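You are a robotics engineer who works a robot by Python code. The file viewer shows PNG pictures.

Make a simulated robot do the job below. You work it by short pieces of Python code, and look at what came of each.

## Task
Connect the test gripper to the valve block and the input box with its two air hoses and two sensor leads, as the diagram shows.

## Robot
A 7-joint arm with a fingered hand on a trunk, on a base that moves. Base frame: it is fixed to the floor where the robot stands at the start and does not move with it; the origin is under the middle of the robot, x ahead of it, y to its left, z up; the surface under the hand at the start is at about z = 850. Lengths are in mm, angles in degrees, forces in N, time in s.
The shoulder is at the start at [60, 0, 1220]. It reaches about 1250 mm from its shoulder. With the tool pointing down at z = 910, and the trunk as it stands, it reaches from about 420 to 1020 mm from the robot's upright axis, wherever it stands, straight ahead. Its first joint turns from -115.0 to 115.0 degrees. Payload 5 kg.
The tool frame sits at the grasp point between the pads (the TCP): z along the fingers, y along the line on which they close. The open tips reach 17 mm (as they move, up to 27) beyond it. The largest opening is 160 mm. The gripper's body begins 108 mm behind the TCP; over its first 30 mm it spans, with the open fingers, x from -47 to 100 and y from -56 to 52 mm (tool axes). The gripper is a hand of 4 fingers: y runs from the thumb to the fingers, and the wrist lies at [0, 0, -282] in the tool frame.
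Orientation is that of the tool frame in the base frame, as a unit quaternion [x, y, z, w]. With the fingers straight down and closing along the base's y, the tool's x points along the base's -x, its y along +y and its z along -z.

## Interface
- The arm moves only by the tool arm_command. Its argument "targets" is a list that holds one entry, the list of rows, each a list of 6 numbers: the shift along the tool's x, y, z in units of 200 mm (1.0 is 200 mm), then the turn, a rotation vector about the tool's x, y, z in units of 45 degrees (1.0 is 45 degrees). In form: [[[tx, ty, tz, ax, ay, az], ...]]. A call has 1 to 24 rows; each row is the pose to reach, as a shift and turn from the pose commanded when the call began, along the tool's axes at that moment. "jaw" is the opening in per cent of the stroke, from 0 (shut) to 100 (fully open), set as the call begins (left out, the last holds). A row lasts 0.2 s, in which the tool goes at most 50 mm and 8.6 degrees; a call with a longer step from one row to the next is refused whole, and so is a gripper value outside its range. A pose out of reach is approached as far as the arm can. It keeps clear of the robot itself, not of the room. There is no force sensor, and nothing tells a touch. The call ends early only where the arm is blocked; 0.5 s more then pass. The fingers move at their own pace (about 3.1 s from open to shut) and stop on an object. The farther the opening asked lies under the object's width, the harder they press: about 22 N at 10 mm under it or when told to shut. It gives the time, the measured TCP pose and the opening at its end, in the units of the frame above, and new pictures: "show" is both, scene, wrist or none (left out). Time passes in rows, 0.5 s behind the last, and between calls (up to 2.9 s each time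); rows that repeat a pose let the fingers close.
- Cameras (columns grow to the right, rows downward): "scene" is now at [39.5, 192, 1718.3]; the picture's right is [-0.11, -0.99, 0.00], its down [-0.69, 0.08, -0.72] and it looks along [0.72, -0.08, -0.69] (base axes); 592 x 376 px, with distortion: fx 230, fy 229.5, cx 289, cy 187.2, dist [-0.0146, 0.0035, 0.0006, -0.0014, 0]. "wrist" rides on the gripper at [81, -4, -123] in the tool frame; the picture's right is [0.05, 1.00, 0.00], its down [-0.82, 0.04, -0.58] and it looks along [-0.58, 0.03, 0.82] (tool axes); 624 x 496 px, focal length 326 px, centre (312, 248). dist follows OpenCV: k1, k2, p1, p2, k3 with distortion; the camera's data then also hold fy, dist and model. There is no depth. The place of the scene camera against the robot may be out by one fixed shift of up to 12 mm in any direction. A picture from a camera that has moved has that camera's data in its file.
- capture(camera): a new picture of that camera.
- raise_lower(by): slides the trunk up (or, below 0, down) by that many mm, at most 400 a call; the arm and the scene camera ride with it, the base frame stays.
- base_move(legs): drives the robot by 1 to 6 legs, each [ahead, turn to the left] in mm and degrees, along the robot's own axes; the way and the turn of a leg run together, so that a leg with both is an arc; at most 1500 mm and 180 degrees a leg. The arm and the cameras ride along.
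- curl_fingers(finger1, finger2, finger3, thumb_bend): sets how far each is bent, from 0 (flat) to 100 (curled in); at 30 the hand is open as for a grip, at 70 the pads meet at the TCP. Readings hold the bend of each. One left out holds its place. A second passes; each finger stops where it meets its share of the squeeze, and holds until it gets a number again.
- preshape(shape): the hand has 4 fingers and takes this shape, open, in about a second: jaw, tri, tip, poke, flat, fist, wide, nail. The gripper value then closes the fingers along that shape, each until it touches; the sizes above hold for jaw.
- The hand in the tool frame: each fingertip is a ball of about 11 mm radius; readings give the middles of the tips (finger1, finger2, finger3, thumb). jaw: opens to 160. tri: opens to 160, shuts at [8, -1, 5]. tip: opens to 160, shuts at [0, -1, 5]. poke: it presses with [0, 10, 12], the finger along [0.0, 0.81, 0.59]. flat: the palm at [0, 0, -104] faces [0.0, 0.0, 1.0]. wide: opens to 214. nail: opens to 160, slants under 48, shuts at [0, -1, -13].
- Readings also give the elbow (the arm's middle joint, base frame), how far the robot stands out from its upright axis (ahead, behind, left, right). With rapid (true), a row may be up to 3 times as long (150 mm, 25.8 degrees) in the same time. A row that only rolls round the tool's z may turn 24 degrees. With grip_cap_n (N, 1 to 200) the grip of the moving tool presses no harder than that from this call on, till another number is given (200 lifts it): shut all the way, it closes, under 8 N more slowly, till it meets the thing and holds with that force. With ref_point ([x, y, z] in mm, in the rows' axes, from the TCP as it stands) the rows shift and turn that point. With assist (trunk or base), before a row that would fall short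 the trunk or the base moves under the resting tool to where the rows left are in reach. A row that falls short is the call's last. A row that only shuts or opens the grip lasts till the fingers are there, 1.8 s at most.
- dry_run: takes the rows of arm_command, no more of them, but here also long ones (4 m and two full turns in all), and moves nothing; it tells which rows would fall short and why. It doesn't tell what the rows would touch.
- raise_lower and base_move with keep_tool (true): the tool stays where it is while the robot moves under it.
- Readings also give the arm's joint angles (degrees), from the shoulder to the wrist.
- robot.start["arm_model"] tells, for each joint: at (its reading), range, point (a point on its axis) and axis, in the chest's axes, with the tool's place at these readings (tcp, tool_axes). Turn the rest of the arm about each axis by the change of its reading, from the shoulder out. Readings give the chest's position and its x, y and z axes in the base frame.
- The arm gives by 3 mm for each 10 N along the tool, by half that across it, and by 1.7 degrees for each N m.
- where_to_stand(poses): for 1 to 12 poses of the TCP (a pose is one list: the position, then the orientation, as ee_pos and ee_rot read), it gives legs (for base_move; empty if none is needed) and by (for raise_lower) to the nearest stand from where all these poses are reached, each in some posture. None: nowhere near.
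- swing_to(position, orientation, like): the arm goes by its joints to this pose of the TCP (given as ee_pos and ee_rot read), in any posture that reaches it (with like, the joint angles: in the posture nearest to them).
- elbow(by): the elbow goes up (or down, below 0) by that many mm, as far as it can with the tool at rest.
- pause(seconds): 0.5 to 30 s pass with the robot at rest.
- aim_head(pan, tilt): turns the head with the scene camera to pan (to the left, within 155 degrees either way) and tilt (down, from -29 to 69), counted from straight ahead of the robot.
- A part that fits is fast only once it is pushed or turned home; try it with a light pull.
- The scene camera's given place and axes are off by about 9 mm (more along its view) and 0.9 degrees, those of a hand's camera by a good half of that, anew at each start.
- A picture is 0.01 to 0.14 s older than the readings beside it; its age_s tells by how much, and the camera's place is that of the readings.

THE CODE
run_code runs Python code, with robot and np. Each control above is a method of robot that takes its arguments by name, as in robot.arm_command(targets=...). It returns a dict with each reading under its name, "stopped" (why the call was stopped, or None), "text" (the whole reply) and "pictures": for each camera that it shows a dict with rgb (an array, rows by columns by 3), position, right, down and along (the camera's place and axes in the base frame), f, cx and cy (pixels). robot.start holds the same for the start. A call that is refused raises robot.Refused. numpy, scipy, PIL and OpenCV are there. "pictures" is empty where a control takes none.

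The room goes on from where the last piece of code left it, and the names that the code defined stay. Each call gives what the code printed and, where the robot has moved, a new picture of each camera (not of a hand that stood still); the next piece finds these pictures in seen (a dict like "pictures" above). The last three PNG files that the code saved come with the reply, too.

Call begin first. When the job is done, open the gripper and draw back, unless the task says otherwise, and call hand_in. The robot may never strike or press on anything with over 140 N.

Request:
begin()

```text
The code runs in /workdir/runs/start0.
time: 0.0
ee_pos: [636.6, 52.0, 1132.9]
ee_rot: [0.0, 1.0, 0.0, -0.001]
width: 160.1
shape: jaw
bend: [30.0, 30.0, 30.0, 30.0]
fingertips: [[30.2, 90.5, 7.3], [0.3, 89.8, 6.3], [-29.7, 90.1, 7.7], [-0.1, -92.0, 3.2]]
joint angles: [25.7, 22.2, 37.5, 111.8, -17.1, 51.5, -69.5]
elbow: [268.9, -70.6, 1668.6]
trunk travel left (down, up): [-575.0, 415.0]
robot x, y, heading: [-1.0, -0.3, -0.1]
stands out: [701.0, 310.0, 350.0, 350.0]
chest position: [0.5, 0.5, 1219.8]
chest axes: [[1.0, 0.0, -0.0001], [0.0, 1.0, -0.0001], [0.0001, 0.0001, 1.0]]
head pan, tilt: [-6.5, 43.9]
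at 0 s; pictures: scene, wrist
```

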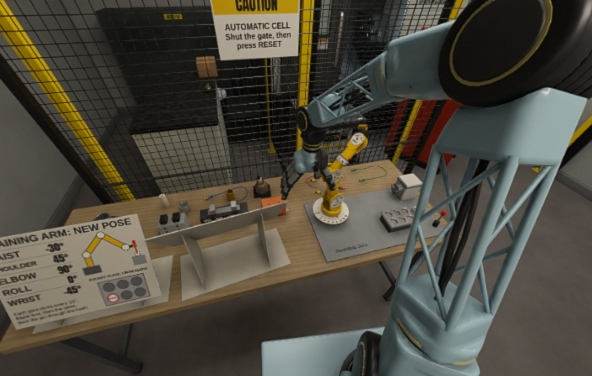

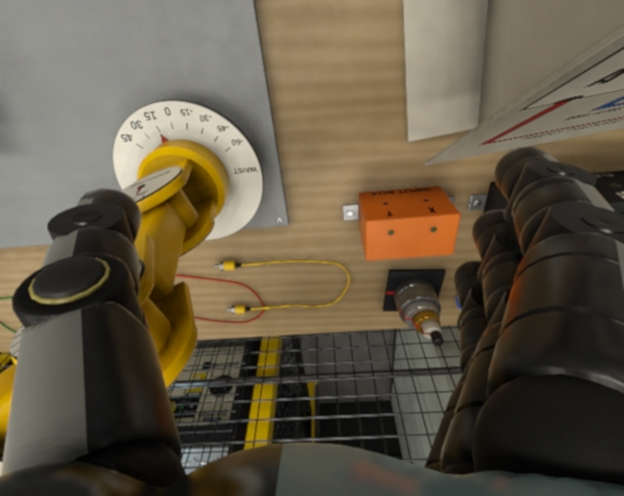

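```python
from PIL import Image
import cv2
print({k:v for k,v in robot.start.items() if k not in('pictures','text')})
for k,p in robot.start['pictures'].items():
    print(k,{a:b for a,b in p.items() if a!='rgb'})
im=robot.start['pictures']['scene']['rgb']
Image.fromarray(im).resize((592*3,376*3),Image.LANCZOS).save('s.png')
```

```text
{'stopped': None, 'time': 0.0, 'ee_pos': [636.6, 52.0, 1132.9], 'ee_rot': [0.0, 1.0, 0.0, -0.001], 'width': 160.1, 'shape': 'jaw', 'bend': [30.0, 30.0, 30.0, 30.0], 'fingertips': [[30.2, 90.5, 7.3], [0.3, 89.8, 6.3], [-29.7, 90.1, 7.7], [-0.1, -92.0, 3.2]], 'joint angles': [25.7, 22.2, 37.5, 111.8, -17.1, 51.5, -69.5], 'elbow': [268.9, -70.6, 1668.6], 'trunk travel left (down, up)': [-575.0, 415.0], 'robot x, y, heading': [-1.0, -0.3, -0.1], 'stands out': [701.0, 310.0, 350.0, 350.0], 'chest position': [0.5, 0.5, 1219.8], 'chest axes': [[1.0, 0.0, -0.0001], [0.0, 1.0, -0.0001], [0.0001, 0.0001, 1.0]], 'head pan, tilt': [-6.5, 43.9], 'arm_model': {'at': [25.72, 22.23, 37.46, 111.83, -17.12, 51.47, -69.53], 'range': [[-112.0, 112.0], [-18.0, 155.0], [-147.0, 147.0], [2.0, 147.0], [-164.0, 164.0], [-115.0, 115.0], [-172.0, 172.0]], 'point': [[59.9, -0.1, -99.9], [59.9, -0.1, 0.1], [110.9, -24.7, 138.7], [270.0, -72.1, 449.2], [406.6, -34.7, 389.7], [636.3, 51.0, 194.5], [636.3, 51.0, 124.5]], 'axis': [[0.0001, 0.0001, -1.0], [0.434, 0.9009, 0.0001], [0.3407, -0.1642, 0.9257], [-0.1627, 0.9595, 0.2301], [0.7329, 0.2736, -0.6229], [-0.3499, 0.9368, -0.0002], [0.0001, -0.0002, -1.0]], 'slides': [False, False, False, False, False, False, False], 'tcp': [636.3, 51.0, -87.2], 'tool_axes': [[-1.0, -0.0002, -0.0001], [-0.0002, 1.0, -0.0002], [0.0001, -0.0002, -1.0]]}}
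scene {'position': array([  39.5,  192. , 1718.3]), 'right': array([-1.125e-01, -9.937e-01,  1.000e-04]), 'down': array([-0.6891,  0.078 , -0.7205]), 'along': array([ 0.7159, -0.0811, -0.6935]), 'f': 230.0, 'cx': 289.0, 'cy': 187.2, 'fy': 229.5, 'dist': array([-0.0146,  0.0035,  0.0006, -0.0014,  0.    ]), 'model': 'radial', 'age_s': 0.046}
wrist {'position': array([ 554.5,   48. , 1254.8]), 'right': array([-5.050e-02,  9.988e-01, -5.000e-04]), 'down': array([0.8158, 0.0416, 0.5769]), 'along': array([ 0.5762,  0.0288, -0.8168]), 'f': 325.7, 'cx': 312.0, 'cy': 248.0, 'age_s': 0.047}
at 0 s; pictures: s.png
```

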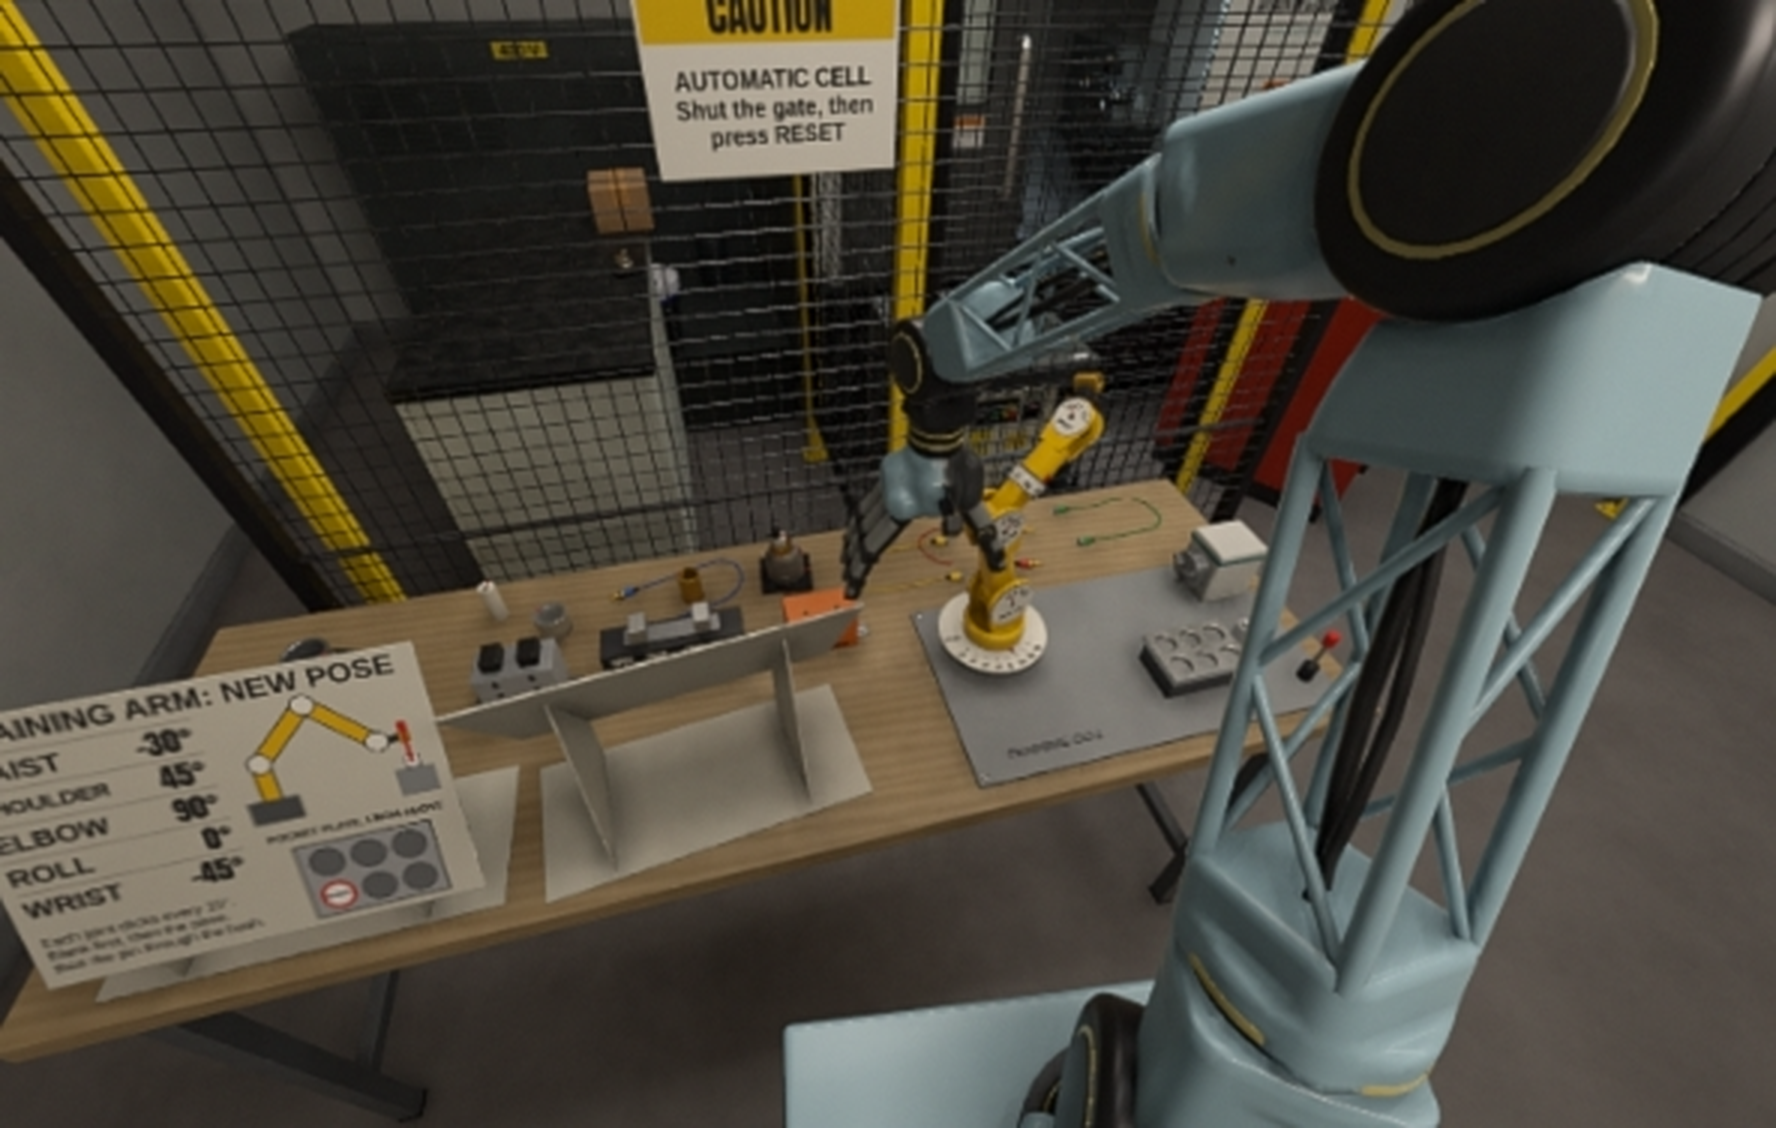

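```python
from scipy.spatial.transform import Rotation as R
import pickle
def save(im,name,s=2):
    Image.fromarray(im).resize((int(im.shape[1]*s),int(im.shape[0]*s)),Image.LANCZOS).save(name)
views={}
ims=[]
for pan,tilt in [(60,35),(120,35),(-60,35),(-120,35),(155,30),(10,30)]:
    r=robot.aim_head(pan=pan,tilt=tilt)
    views[(pan,tilt)]=r['pictures']['scene']
    ims.append(r['pictures']['scene']['rgb'])
save(np.vstack([np.hstack(ims[0:2]),np.hstack(ims[2:4]),np.hstack(ims[4:6])]),'a.png',1.5)
```

```text
at 15 s; pictures: scene, wrist, a.png
```

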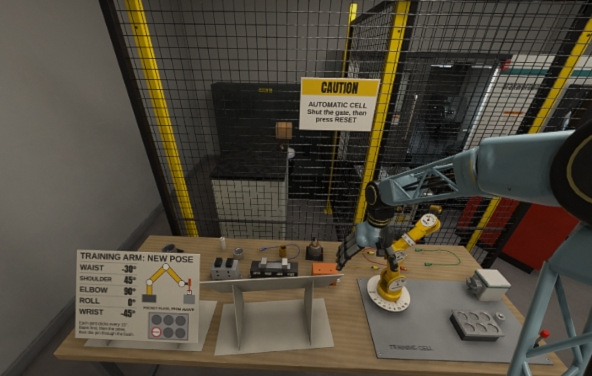

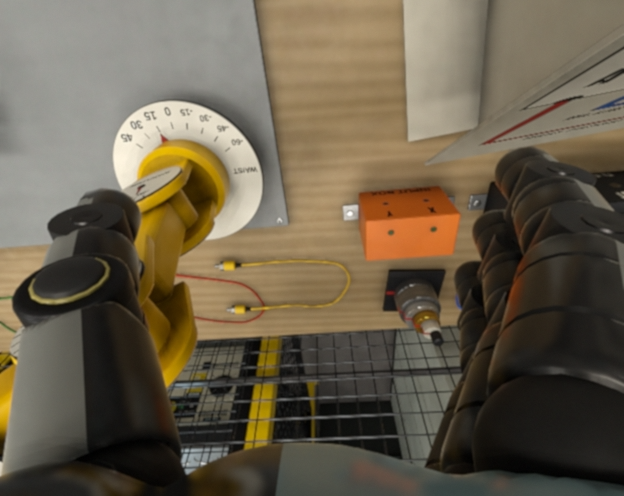

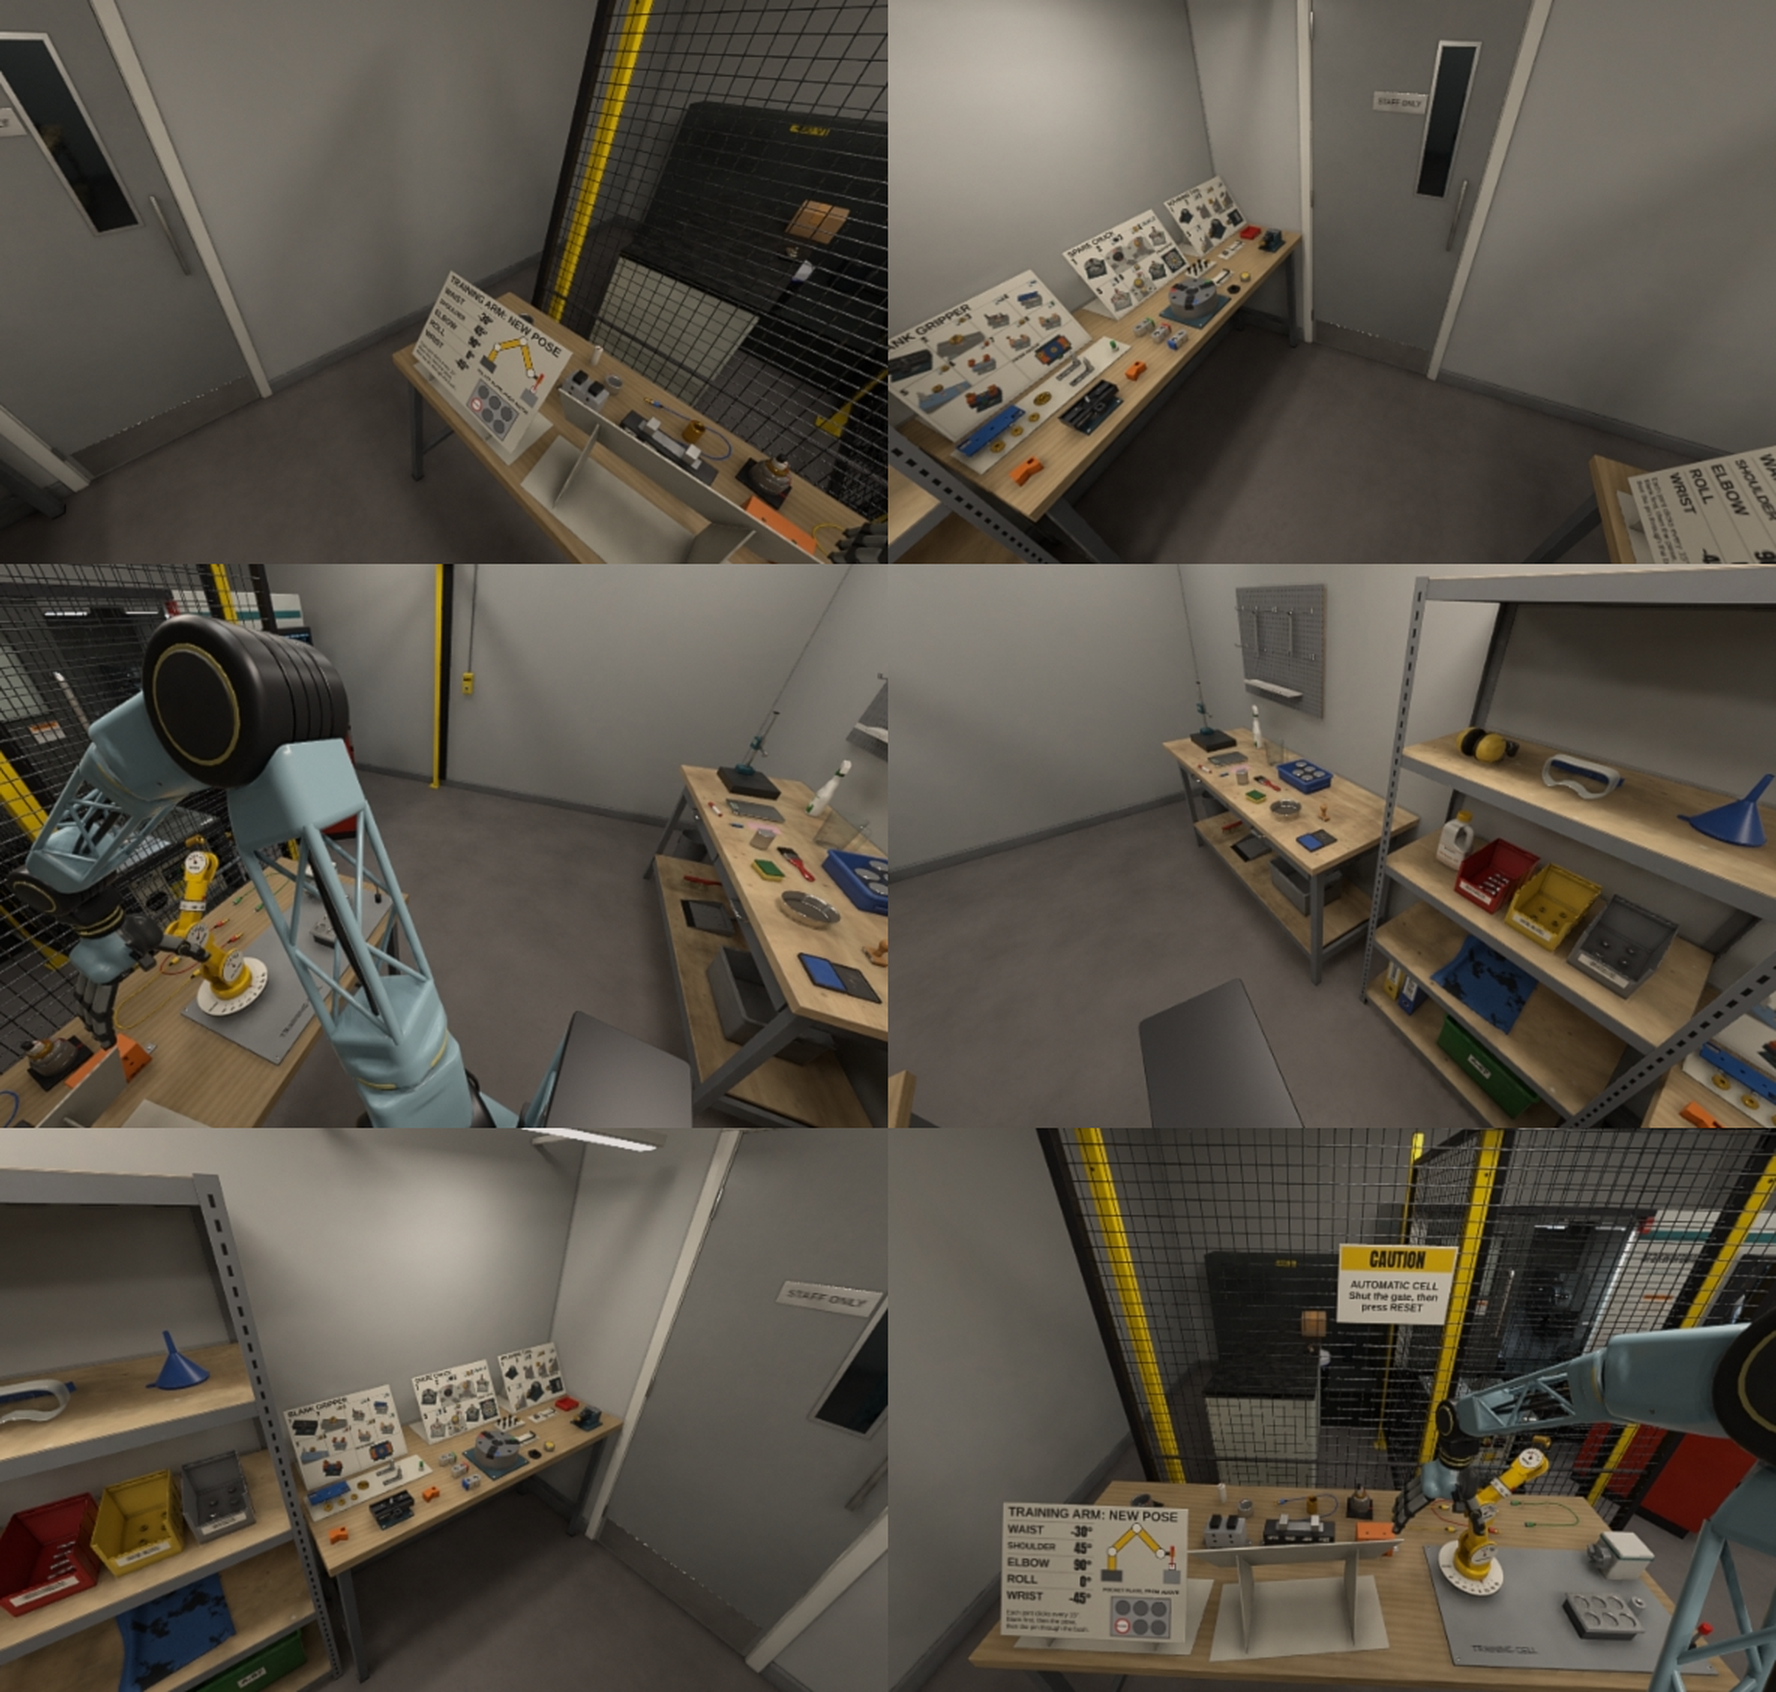

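```python
def ray(p,u,v):
    f=p['f'];fy=p.get('fy',f)
    if p.get('dist') is not None:
        K=np.array([[f,0,p['cx']],[0,fy,p['cy']],[0,0,1.]])
        x,y=cv2.undistortPoints(np.array([[[u,v]]],float),K,np.array(p['dist'],float))[0,0]
    else:
        x,y=(u-p['cx'])/f,(v-p['cy'])/fy
    d=x*np.array(p['right'])+y*np.array(p['down'])+np.array(p['along'])
    return np.array(p['position'],float),d/np.linalg.norm(d)
def onz(p,u,v,z=850):
    o,d=ray(p,u,v);return o+d*(z-o[2])/d[2]
def proj(p,X):
    X=np.atleast_2d(np.array(X,float))-np.array(p['position'])
    c=np.stack([X@p['right'],X@p['down'],X@p['along']],1)
    x=c[:,0]/c[:,2];y=c[:,1]/c[:,2]
    if p.get('dist') is not None:
        k1,k2,p1,p2,k3=p['dist'];r2=x*x+y*y
        a=1+k1*r2+k2*r2*r2+k3*r2**3
        x,y=x*a+2*p1*x*y+p2*(r2+2*x*x),y*a+p1*(r2+2*y*y)+2*p2*x*y
    return np.stack([p['f']*x+p['cx'],p.get('fy',p['f'])*y+p['cy']],1)
def tri(obs):
    A=np.zeros((3,3));b=np.zeros(3)
    for p,u,v in obs:
        o,d=ray(p,u,v);M=np.eye(3)-np.outer(d,d);A+=M;b+=M@o
    X=np.linalg.solve(A,b)
    return X,[np.round(proj(p,X)[0]-[u,v],1) for p,u,v in obs]
np.set_printoptions(precision=1,suppress=True,linewidth=160)
S0=robot.start['pictures']['scene'];W0=robot.start['pictures']['wrist']
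for n,(u,v) in dict(far_l=(220,630),far_r=(1170,480),near_l=(0,1060),near_r=(1335,720),valve=(520,700),grip=(670,660),box=(820,640),stand=(785,585),arm=(995,640),green=(1120,520),blue=(690,590),foot1=(545,900),foot2=(870,790),foot3=(832,687),foot4=(542,770)).items():
    print(n,onz(S0,u/3,v/3))
print('fence floor',onz(S0,815/3,455/3,0))
for n,(u,v) in dict(yp1=(228,266),yp2=(238,309),edge=(300,334),box=(410,255),st=(415,290),tab=(350,212),tab2=(478,202)).items(): print(n,onz(W0,u,v))
print('board top right corner',tri([(S0,862/3,603/3),(W0,425,164)]))
save(W0['rgb'],'w.png',2.5)
```

```text
far_l [ 894.3 1172.5  850. ]
far_r [1108.9 -563.9  850. ]
near_l [ 292.2 1071.1  850. ]
near_r [ 523.1 -558.3  850. ]
valve [695.8 642.5 850. ]
grip [747.6 425.  850. ]
box [761.8 186.9 850. ]
stand [893.1 239.9 850. ]
arm [729.7 -95.5 850. ]
green [ 996.8 -411.4  850. ]
blue [899.6 404.5 850. ]
foot1 [394.3 541.6 850. ]
foot2 [492.4 136.4 850. ]
foot3 [667.1 174.6 850. ]
foot4 [572.6 583.6 850. ]
fence floor [2493.8  137.9    0. ]
yp1 [881.7 -68.8 850. ]
yp2 [977.5 -60.7 850. ]
edge [1037.9   49.8  850. ]
box [845.6 214.1 850. ]
st [917.3 238.8 850. ]
tab [775.2 112.7 850. ]
tab2 [750.6 287.7 850. ]
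board top right corner (array([ 628.1,  125.7, 1067.2]), [array([1.6, 1.4]), array([ 8.8, 10.1])])
at 15 s; pictures: w.png
```

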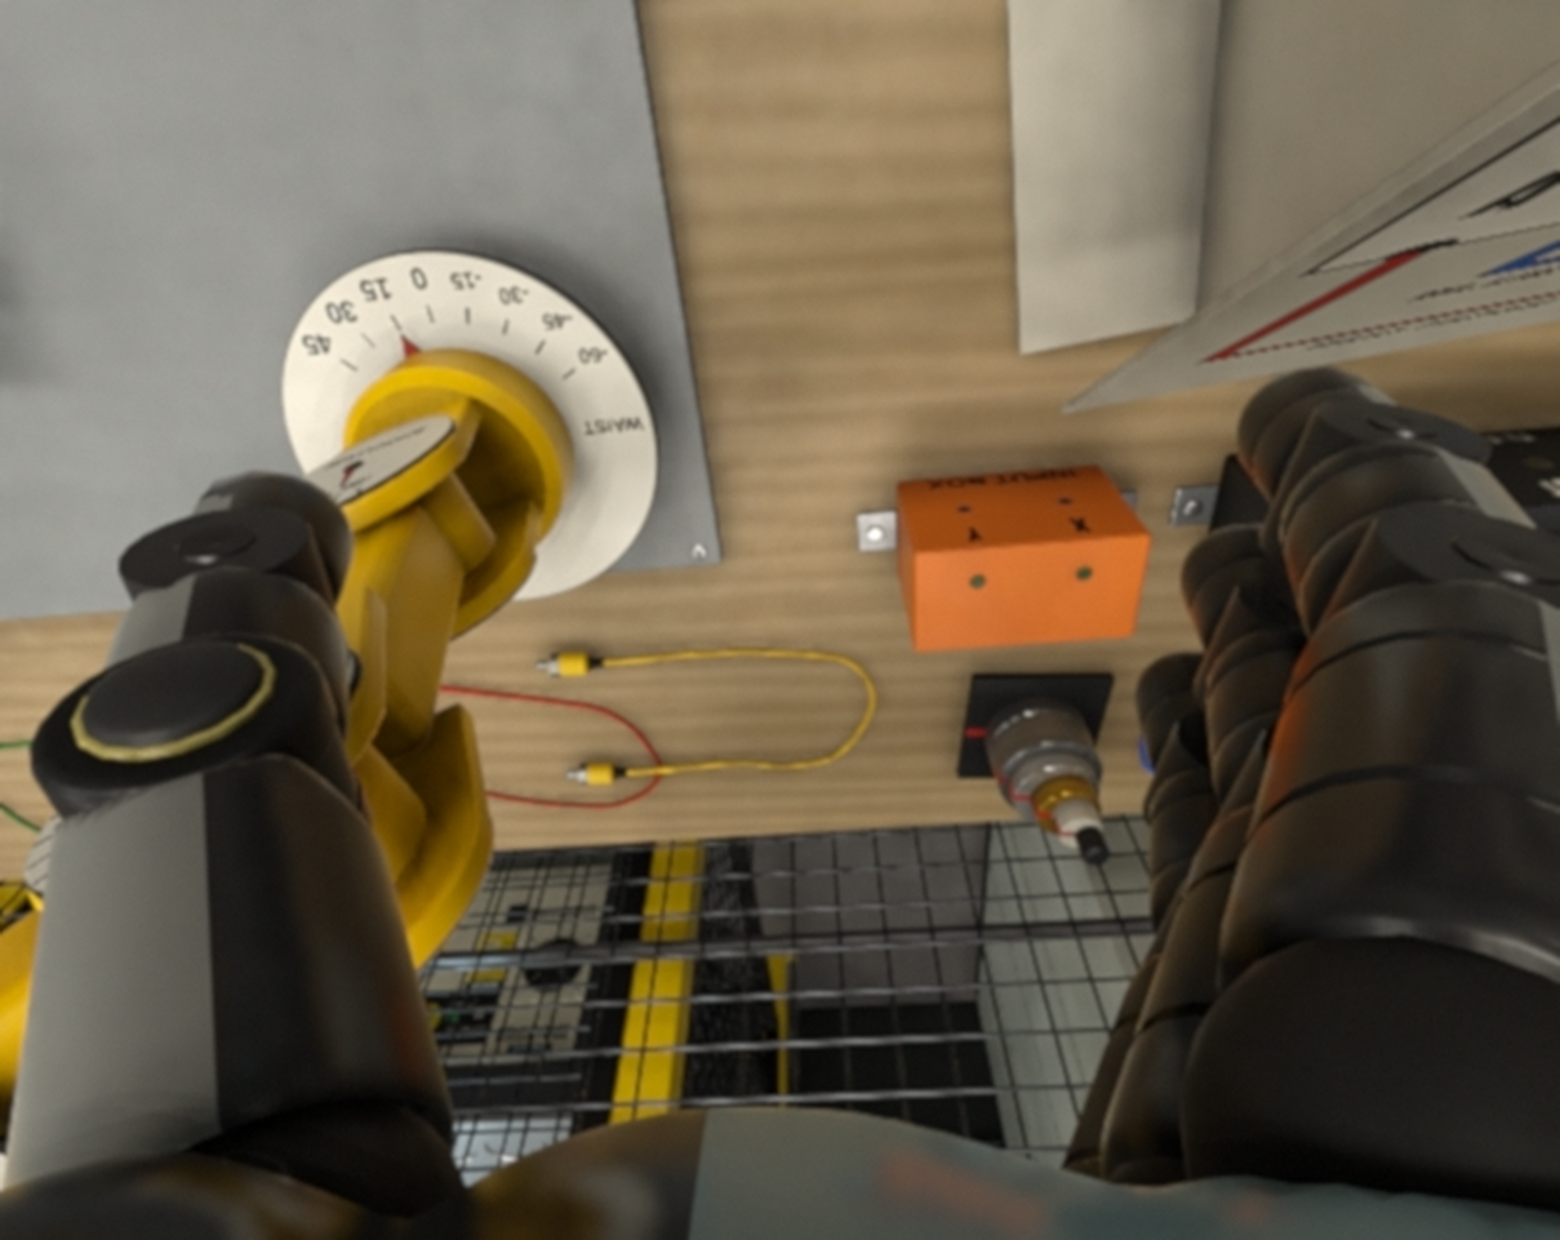

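```python
class St: pass
st=St(); st.r=robot.start
def sync(r):
    st.r=r; st.p=np.array(r['ee_pos'],float); st.R=R.from_quat(r['ee_rot'])
sync(robot.start)
def meas(r=None):
    r=r or st.r
    return np.array(r['ee_pos'],float),R.from_quat(r['ee_rot'])
def info(r=None):
    r=r or st.r
    print('t',r['time'],'pos',r['ee_pos'],'rot',r['ee_rot'],'w',r['width'],'stopped',r['stopped'],'\n  J',r['joint angles'],'elbow',r['elbow'],'base',r['robot x, y, heading'],'chest z',r['chest position'][2])
r=robot.raise_lower(by=200);sync(r);info()
r=robot.preshape(shape='wide');sync(r)
r=robot.aim_head(pan=10,tilt=50);S1=r['pictures']['scene']
save(S1['rgb'],'s.png',3)
print(r['text'])
```

```text
t 18.1 pos [636.3, 50.7, 1332.4] rot [0.0, 1.0, 0.0, -0.001] w 160.1 stopped None 
  J [25.7, 22.1, 37.5, 111.7, -17.0, 51.7, -69.6] elbow [269.6, -73.7, 1866.0] base [-1.0, -0.3, -0.1] chest z 1416.8
time: 20.3
ee_pos: [636.5, 50.6, 1332.6]
ee_rot: [0.0, 1.0, 0.0, -0.001]
width: 213.0
shape: wide
bend: [9.0, 9.0, 9.0, 0.0]
fingertips: [[30.2, 117.9, -11.2], [0.4, 118.2, -11.5], [-29.7, 118.2, -11.2], [0.1, -119.0, -15.7]]
joint angles: [25.7, 22.1, 37.5, 111.7, -17.0, 51.7, -69.6]
elbow: [269.6, -73.7, 1866.0]
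trunk travel left (down, up): [-775.0, 215.0]
robot x, y, heading: [-1.0, -0.3, -0.1]
stands out: [701.0, 310.0, 350.0, 350.0]
chest position: [1.1, 0.8, 1416.8]
chest axes: [[1.0, 0.0, -0.0001], [0.0, 1.0, -0.0001], [0.0001, 0.0001, 1.0]]
head pan, tilt: [10.1, 49.9]
at 20 s; pictures: scene, wrist, s.png
```

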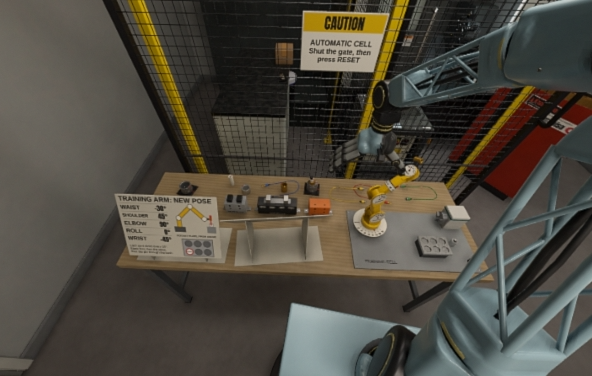

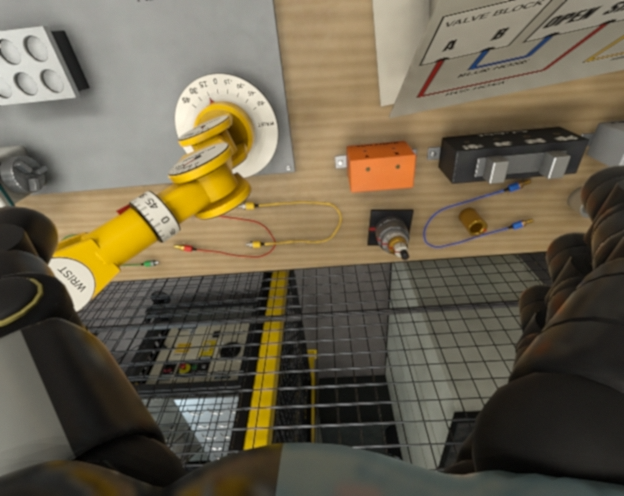

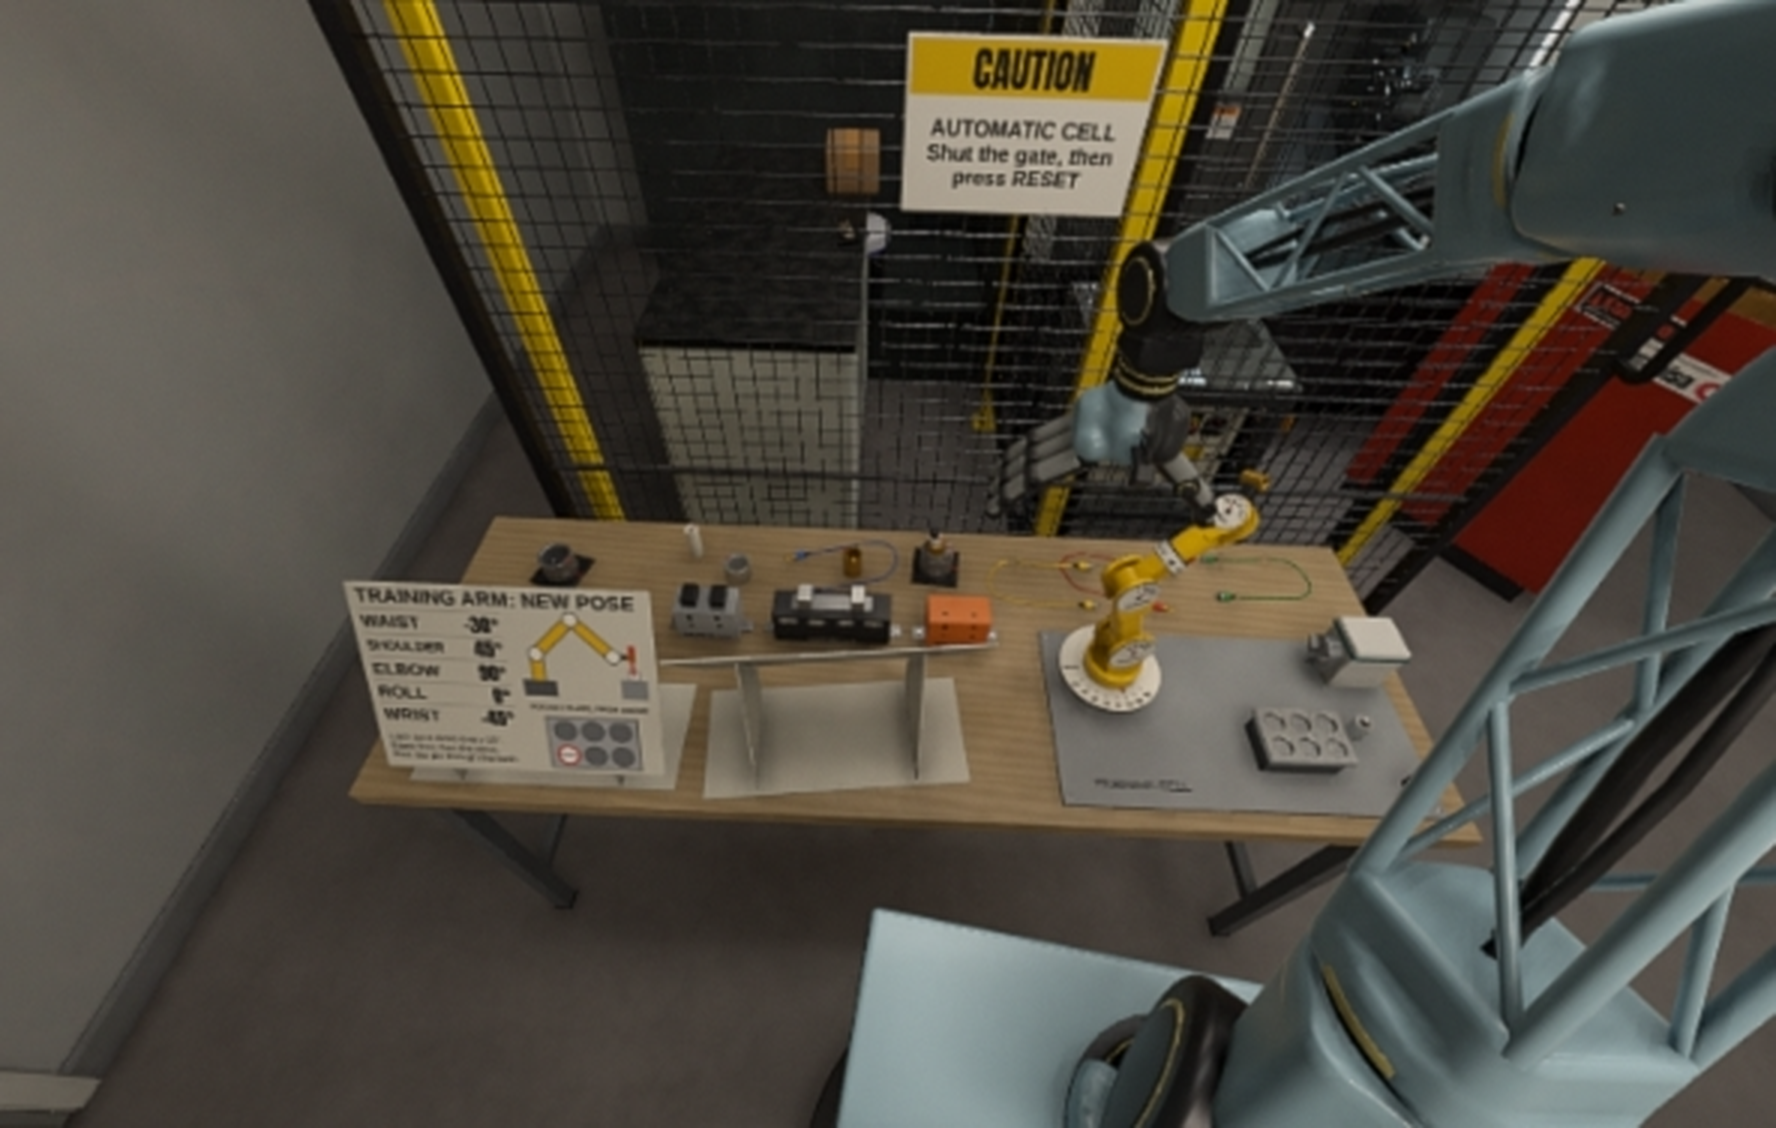

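```python
W1=seen['wrist'];save(W1['rgb'],'w.png',2.5)
S10=views[(10,30)]
# caution sign corners
print('sign bl',tri([(S0,660/3,180/3),(S1,902/3,208/3)]))
print('sign br',tri([(S0,895/3,168/3),(S1,1120/3,215/3)]))
print('board tr',tri([(S0,862/3,603/3),(S1,997/3,645/3)]))
print('board tl',tri([(S0,435/3,720/3),(S1,660/3,663/3)]))
print('board2 tr',tri([(S0,415/3,642/3),(S1,650/3,592/3)]))
print('arm wrist',tri([(S0,1075/3,418/3),(S1,1233/3,515/3)]))
print('arm tip',tri([(S0,1090/3,382/3),(S1,1255/3,482/3)]))
print('board bottom',tri([(W0,425,164),(W1,391,118)]))
print('tab',tri([(W0,350,213),(W1,341,162)]))
print('box corner',tri([(W0,459,214),(W1,416,154)]))
print('stand tip',tri([(W0,438,340),(W1,406,256)]))
print('yp',tri([(W0,238,309),(W1,256,244)]))
```

```text
sign bl (array([1170.5,  365.1, 1427.3]), [array([ 0.2, -0.1]), array([-0.2,  0. ])])
sign br (array([1237.4,   13. , 1416.1]), [array([-0.3,  0. ]), array([0.3, 0. ])])
board tr (array([ 510.2,  144.4, 1204.5]), [array([-0.2,  0.1]), array([0.2, 0. ])])
board tl (array([ 432.4,  546.7, 1177.1]), [array([-0.9,  0.8]), array([ 0.7, -0.4])])
board2 tr (array([ 543. ,  607. , 1164.2]), [array([-0.6,  0.5]), array([ 0.5, -0.3])])
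arm wrist (array([ 708.2, -130.9, 1278.9]), [array([0.2, 0. ]), array([-0.2, -0. ])])
arm tip (array([ 749.7, -157.3, 1301.5]), [array([-0.3, -0. ]), array([0.2, 0.1])])
board bottom (array([686.5, 186.6, 888.3]), [array([ 0.3, -0.2]), array([-0.2,  0.2])])
tab (array([787.4, 117.1, 830.2]), [array([ 0.8, -0.1]), array([-0.6,  0.2])])
box corner (array([736.7, 233.9, 912.6]), [array([ 0.6, -0.3]), array([-0.4,  0.3])])
stand tip (array([927.6, 251.2, 944.5]), [array([ 0.5, -0.1]), array([-0.4,  0.2])])
yp (array([980.5, -58.7, 847.9]), [array([1.5, 0.4]), array([-1.2, -0.3])])
at 20 s; pictures: w.png
```

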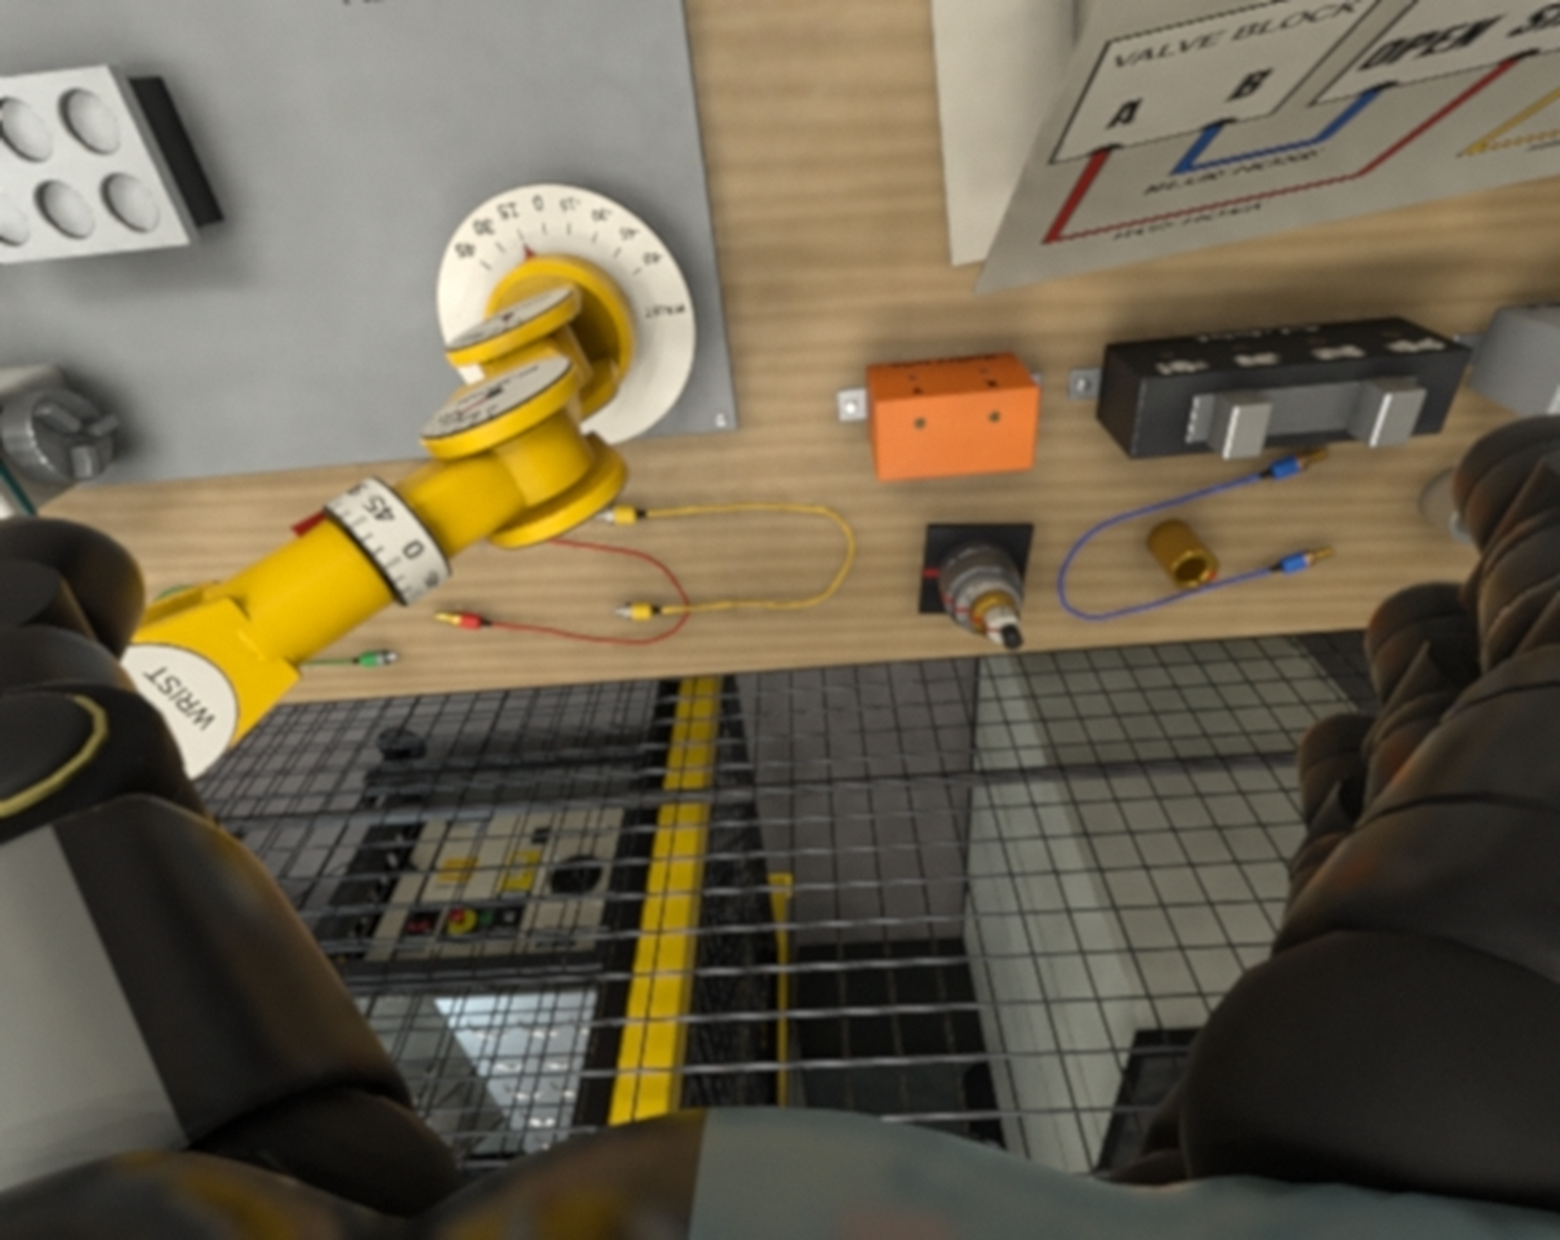

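```python
def rows_to(poses,step=40,astep=7.0,p0=None,R0=None):
    """poses: list of (p,R) waypoints -> list of (p,R) rows"""
    p=st.p if p0 is None else p0; Rr=st.R if R0 is None else R0
    out=[]
    for (q,Q) in poses:
        q=np.array(q,float); Q=Rr if Q is None else Q
        rv=(Rr.inv()*Q).as_rotvec()
        n=int(max(1,np.ceil(np.linalg.norm(q-p)/step-1e-6),np.ceil(np.degrees(np.linalg.norm(rv))/astep-1e-6)))
        for i in range(1,n+1):
            out.append((p+(q-p)*i/n,Rr*R.from_rotvec(rv*i/n)))
        p,Rr=q,Q
    return out
def rel(rows):
    return [[float(x) for x in np.r_[st.R.inv().apply(q-st.p)/200,np.degrees((st.R.inv()*Q).as_rotvec())/45]] for q,Q in rows]
def run_rows(rows,show='none',**kw):
    i=0
    while i<len(rows):
        ch=rows[i:i+24]
        # keep turn under 170 deg a call
        while len(ch)>1 and np.degrees((st.R.inv()*ch[-1][1]).magnitude())>170: ch=ch[:-1]
        i+=len(ch)
        r=robot.arm_command(targets=[rel(ch)],show=(show if i>=len(rows) else 'none'),**kw)
        st.r=r; st.p,st.R=ch[-1][0].copy(),ch[-1][1]
        p,Q=meas(r); e=np.linalg.norm(p-st.p); ea=np.degrees((Q.inv()*st.R).magnitude())
        if r['stopped'] or e>12 or ea>5:
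            print('!! stopped',r['stopped'],'err',p-st.p,ea); print(r['text'][:400])
            if r['stopped']: sync(r)
            return r
    return r
def go(p=None,Q=None,step=40,astep=7,hold=0,**kw):
    p=st.p if p is None else p
    rows=rows_to([(p,Q)],step,astep); rows+= [rows[-1]]*hold
    return run_rows(rows,**kw)
def path(ps,step=40,astep=7,hold=0,**kw):
    rows=rows_to(ps,step,astep); rows+= [rows[-1]]*hold
    return run_rows(rows,**kw)
def dry(ps,step=100,astep=20):
    rows=rows_to(ps,step,astep)
    r=robot.dry_run(targets=[rel(rows)]); return r['text']
DOWN=R.from_quat([0,1,0,0])
def ori(yaw=0,pitch=0,roll=0):
    # yaw about world z; pitch>0: fingers point toward yawed +x; roll about yawed x
    return R.from_euler('z',yaw,degrees=True)*R.from_euler('x',roll,degrees=True)*R.from_euler('y',-pitch,degrees=True)*DOWN
print(ori(0,20).apply([0,0,1]))
pics={}
def cap(name=None,cam='wrist'):
    p=robot.capture(camera=cam)['pictures'][cam]
    if name: pics[name]=p
    return p
pics.update(W0=W0,W1=W1,S0=S0,S1=S1)
r=go([640,420,1340],ori(8));info()
save(cap('W2')['rgb'],'w2.png',2.5)
r=go([800,440,1300],ori(8,-25));info()
save(cap('W3')['rgb'],'w3.png',2.5)
```

```text
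[ 0.3  0.  -0.9]
t 22.7 pos [641.4, 420.0, 1338.2] rot [-0.069, 0.998, -0.004, 0.001] w 213.0 stopped None 
  J [-10.5, 36.9, 37.9, 89.2, -25.0, 62.7, -43.4] elbow [377.9, 86.3, 1797.1] base [-1.0, -0.3, -0.1] chest z 1419.1
!! stopped None err [-13.   -0.6   1.6] 1.777829855395188
time: 25.0
ee_pos: [787.0, 439.4, 1301.6]
ee_rot: [-0.066, 0.977, -0.013, -0.201]
width: 213.0
shape: wide
bend: [9.0, 9.0, 9.0, 0.0]
fingertips: [[29.9, 116.3, -11.7], [0.0, 117.4, -11.5], [-29.5, 116.4, -10.8], [0.1, -119.0, -15.7]]
joint angles: [-24.3, 75.4, 34.0, 15.3, -22.2, 112.6, -62.7]
elbow: [499.1, 224.8, 1511.0]
out of reach, approached as far as the arm can: row 5 (row 5: joint 6 at i
t 25.0 pos [787.0, 439.4, 1301.6] rot [-0.066, 0.977, -0.013, -0.201] w 213.0 stopped None 
  J [-24.3, 75.4, 34.0, 15.3, -22.2, 112.6, -62.7] elbow [499.1, 224.8, 1511.0] base [-1.0, -0.3, -0.1] chest z 1419.1
at 25 s; pictures: scene, wrist, w2.png, w3.png
```

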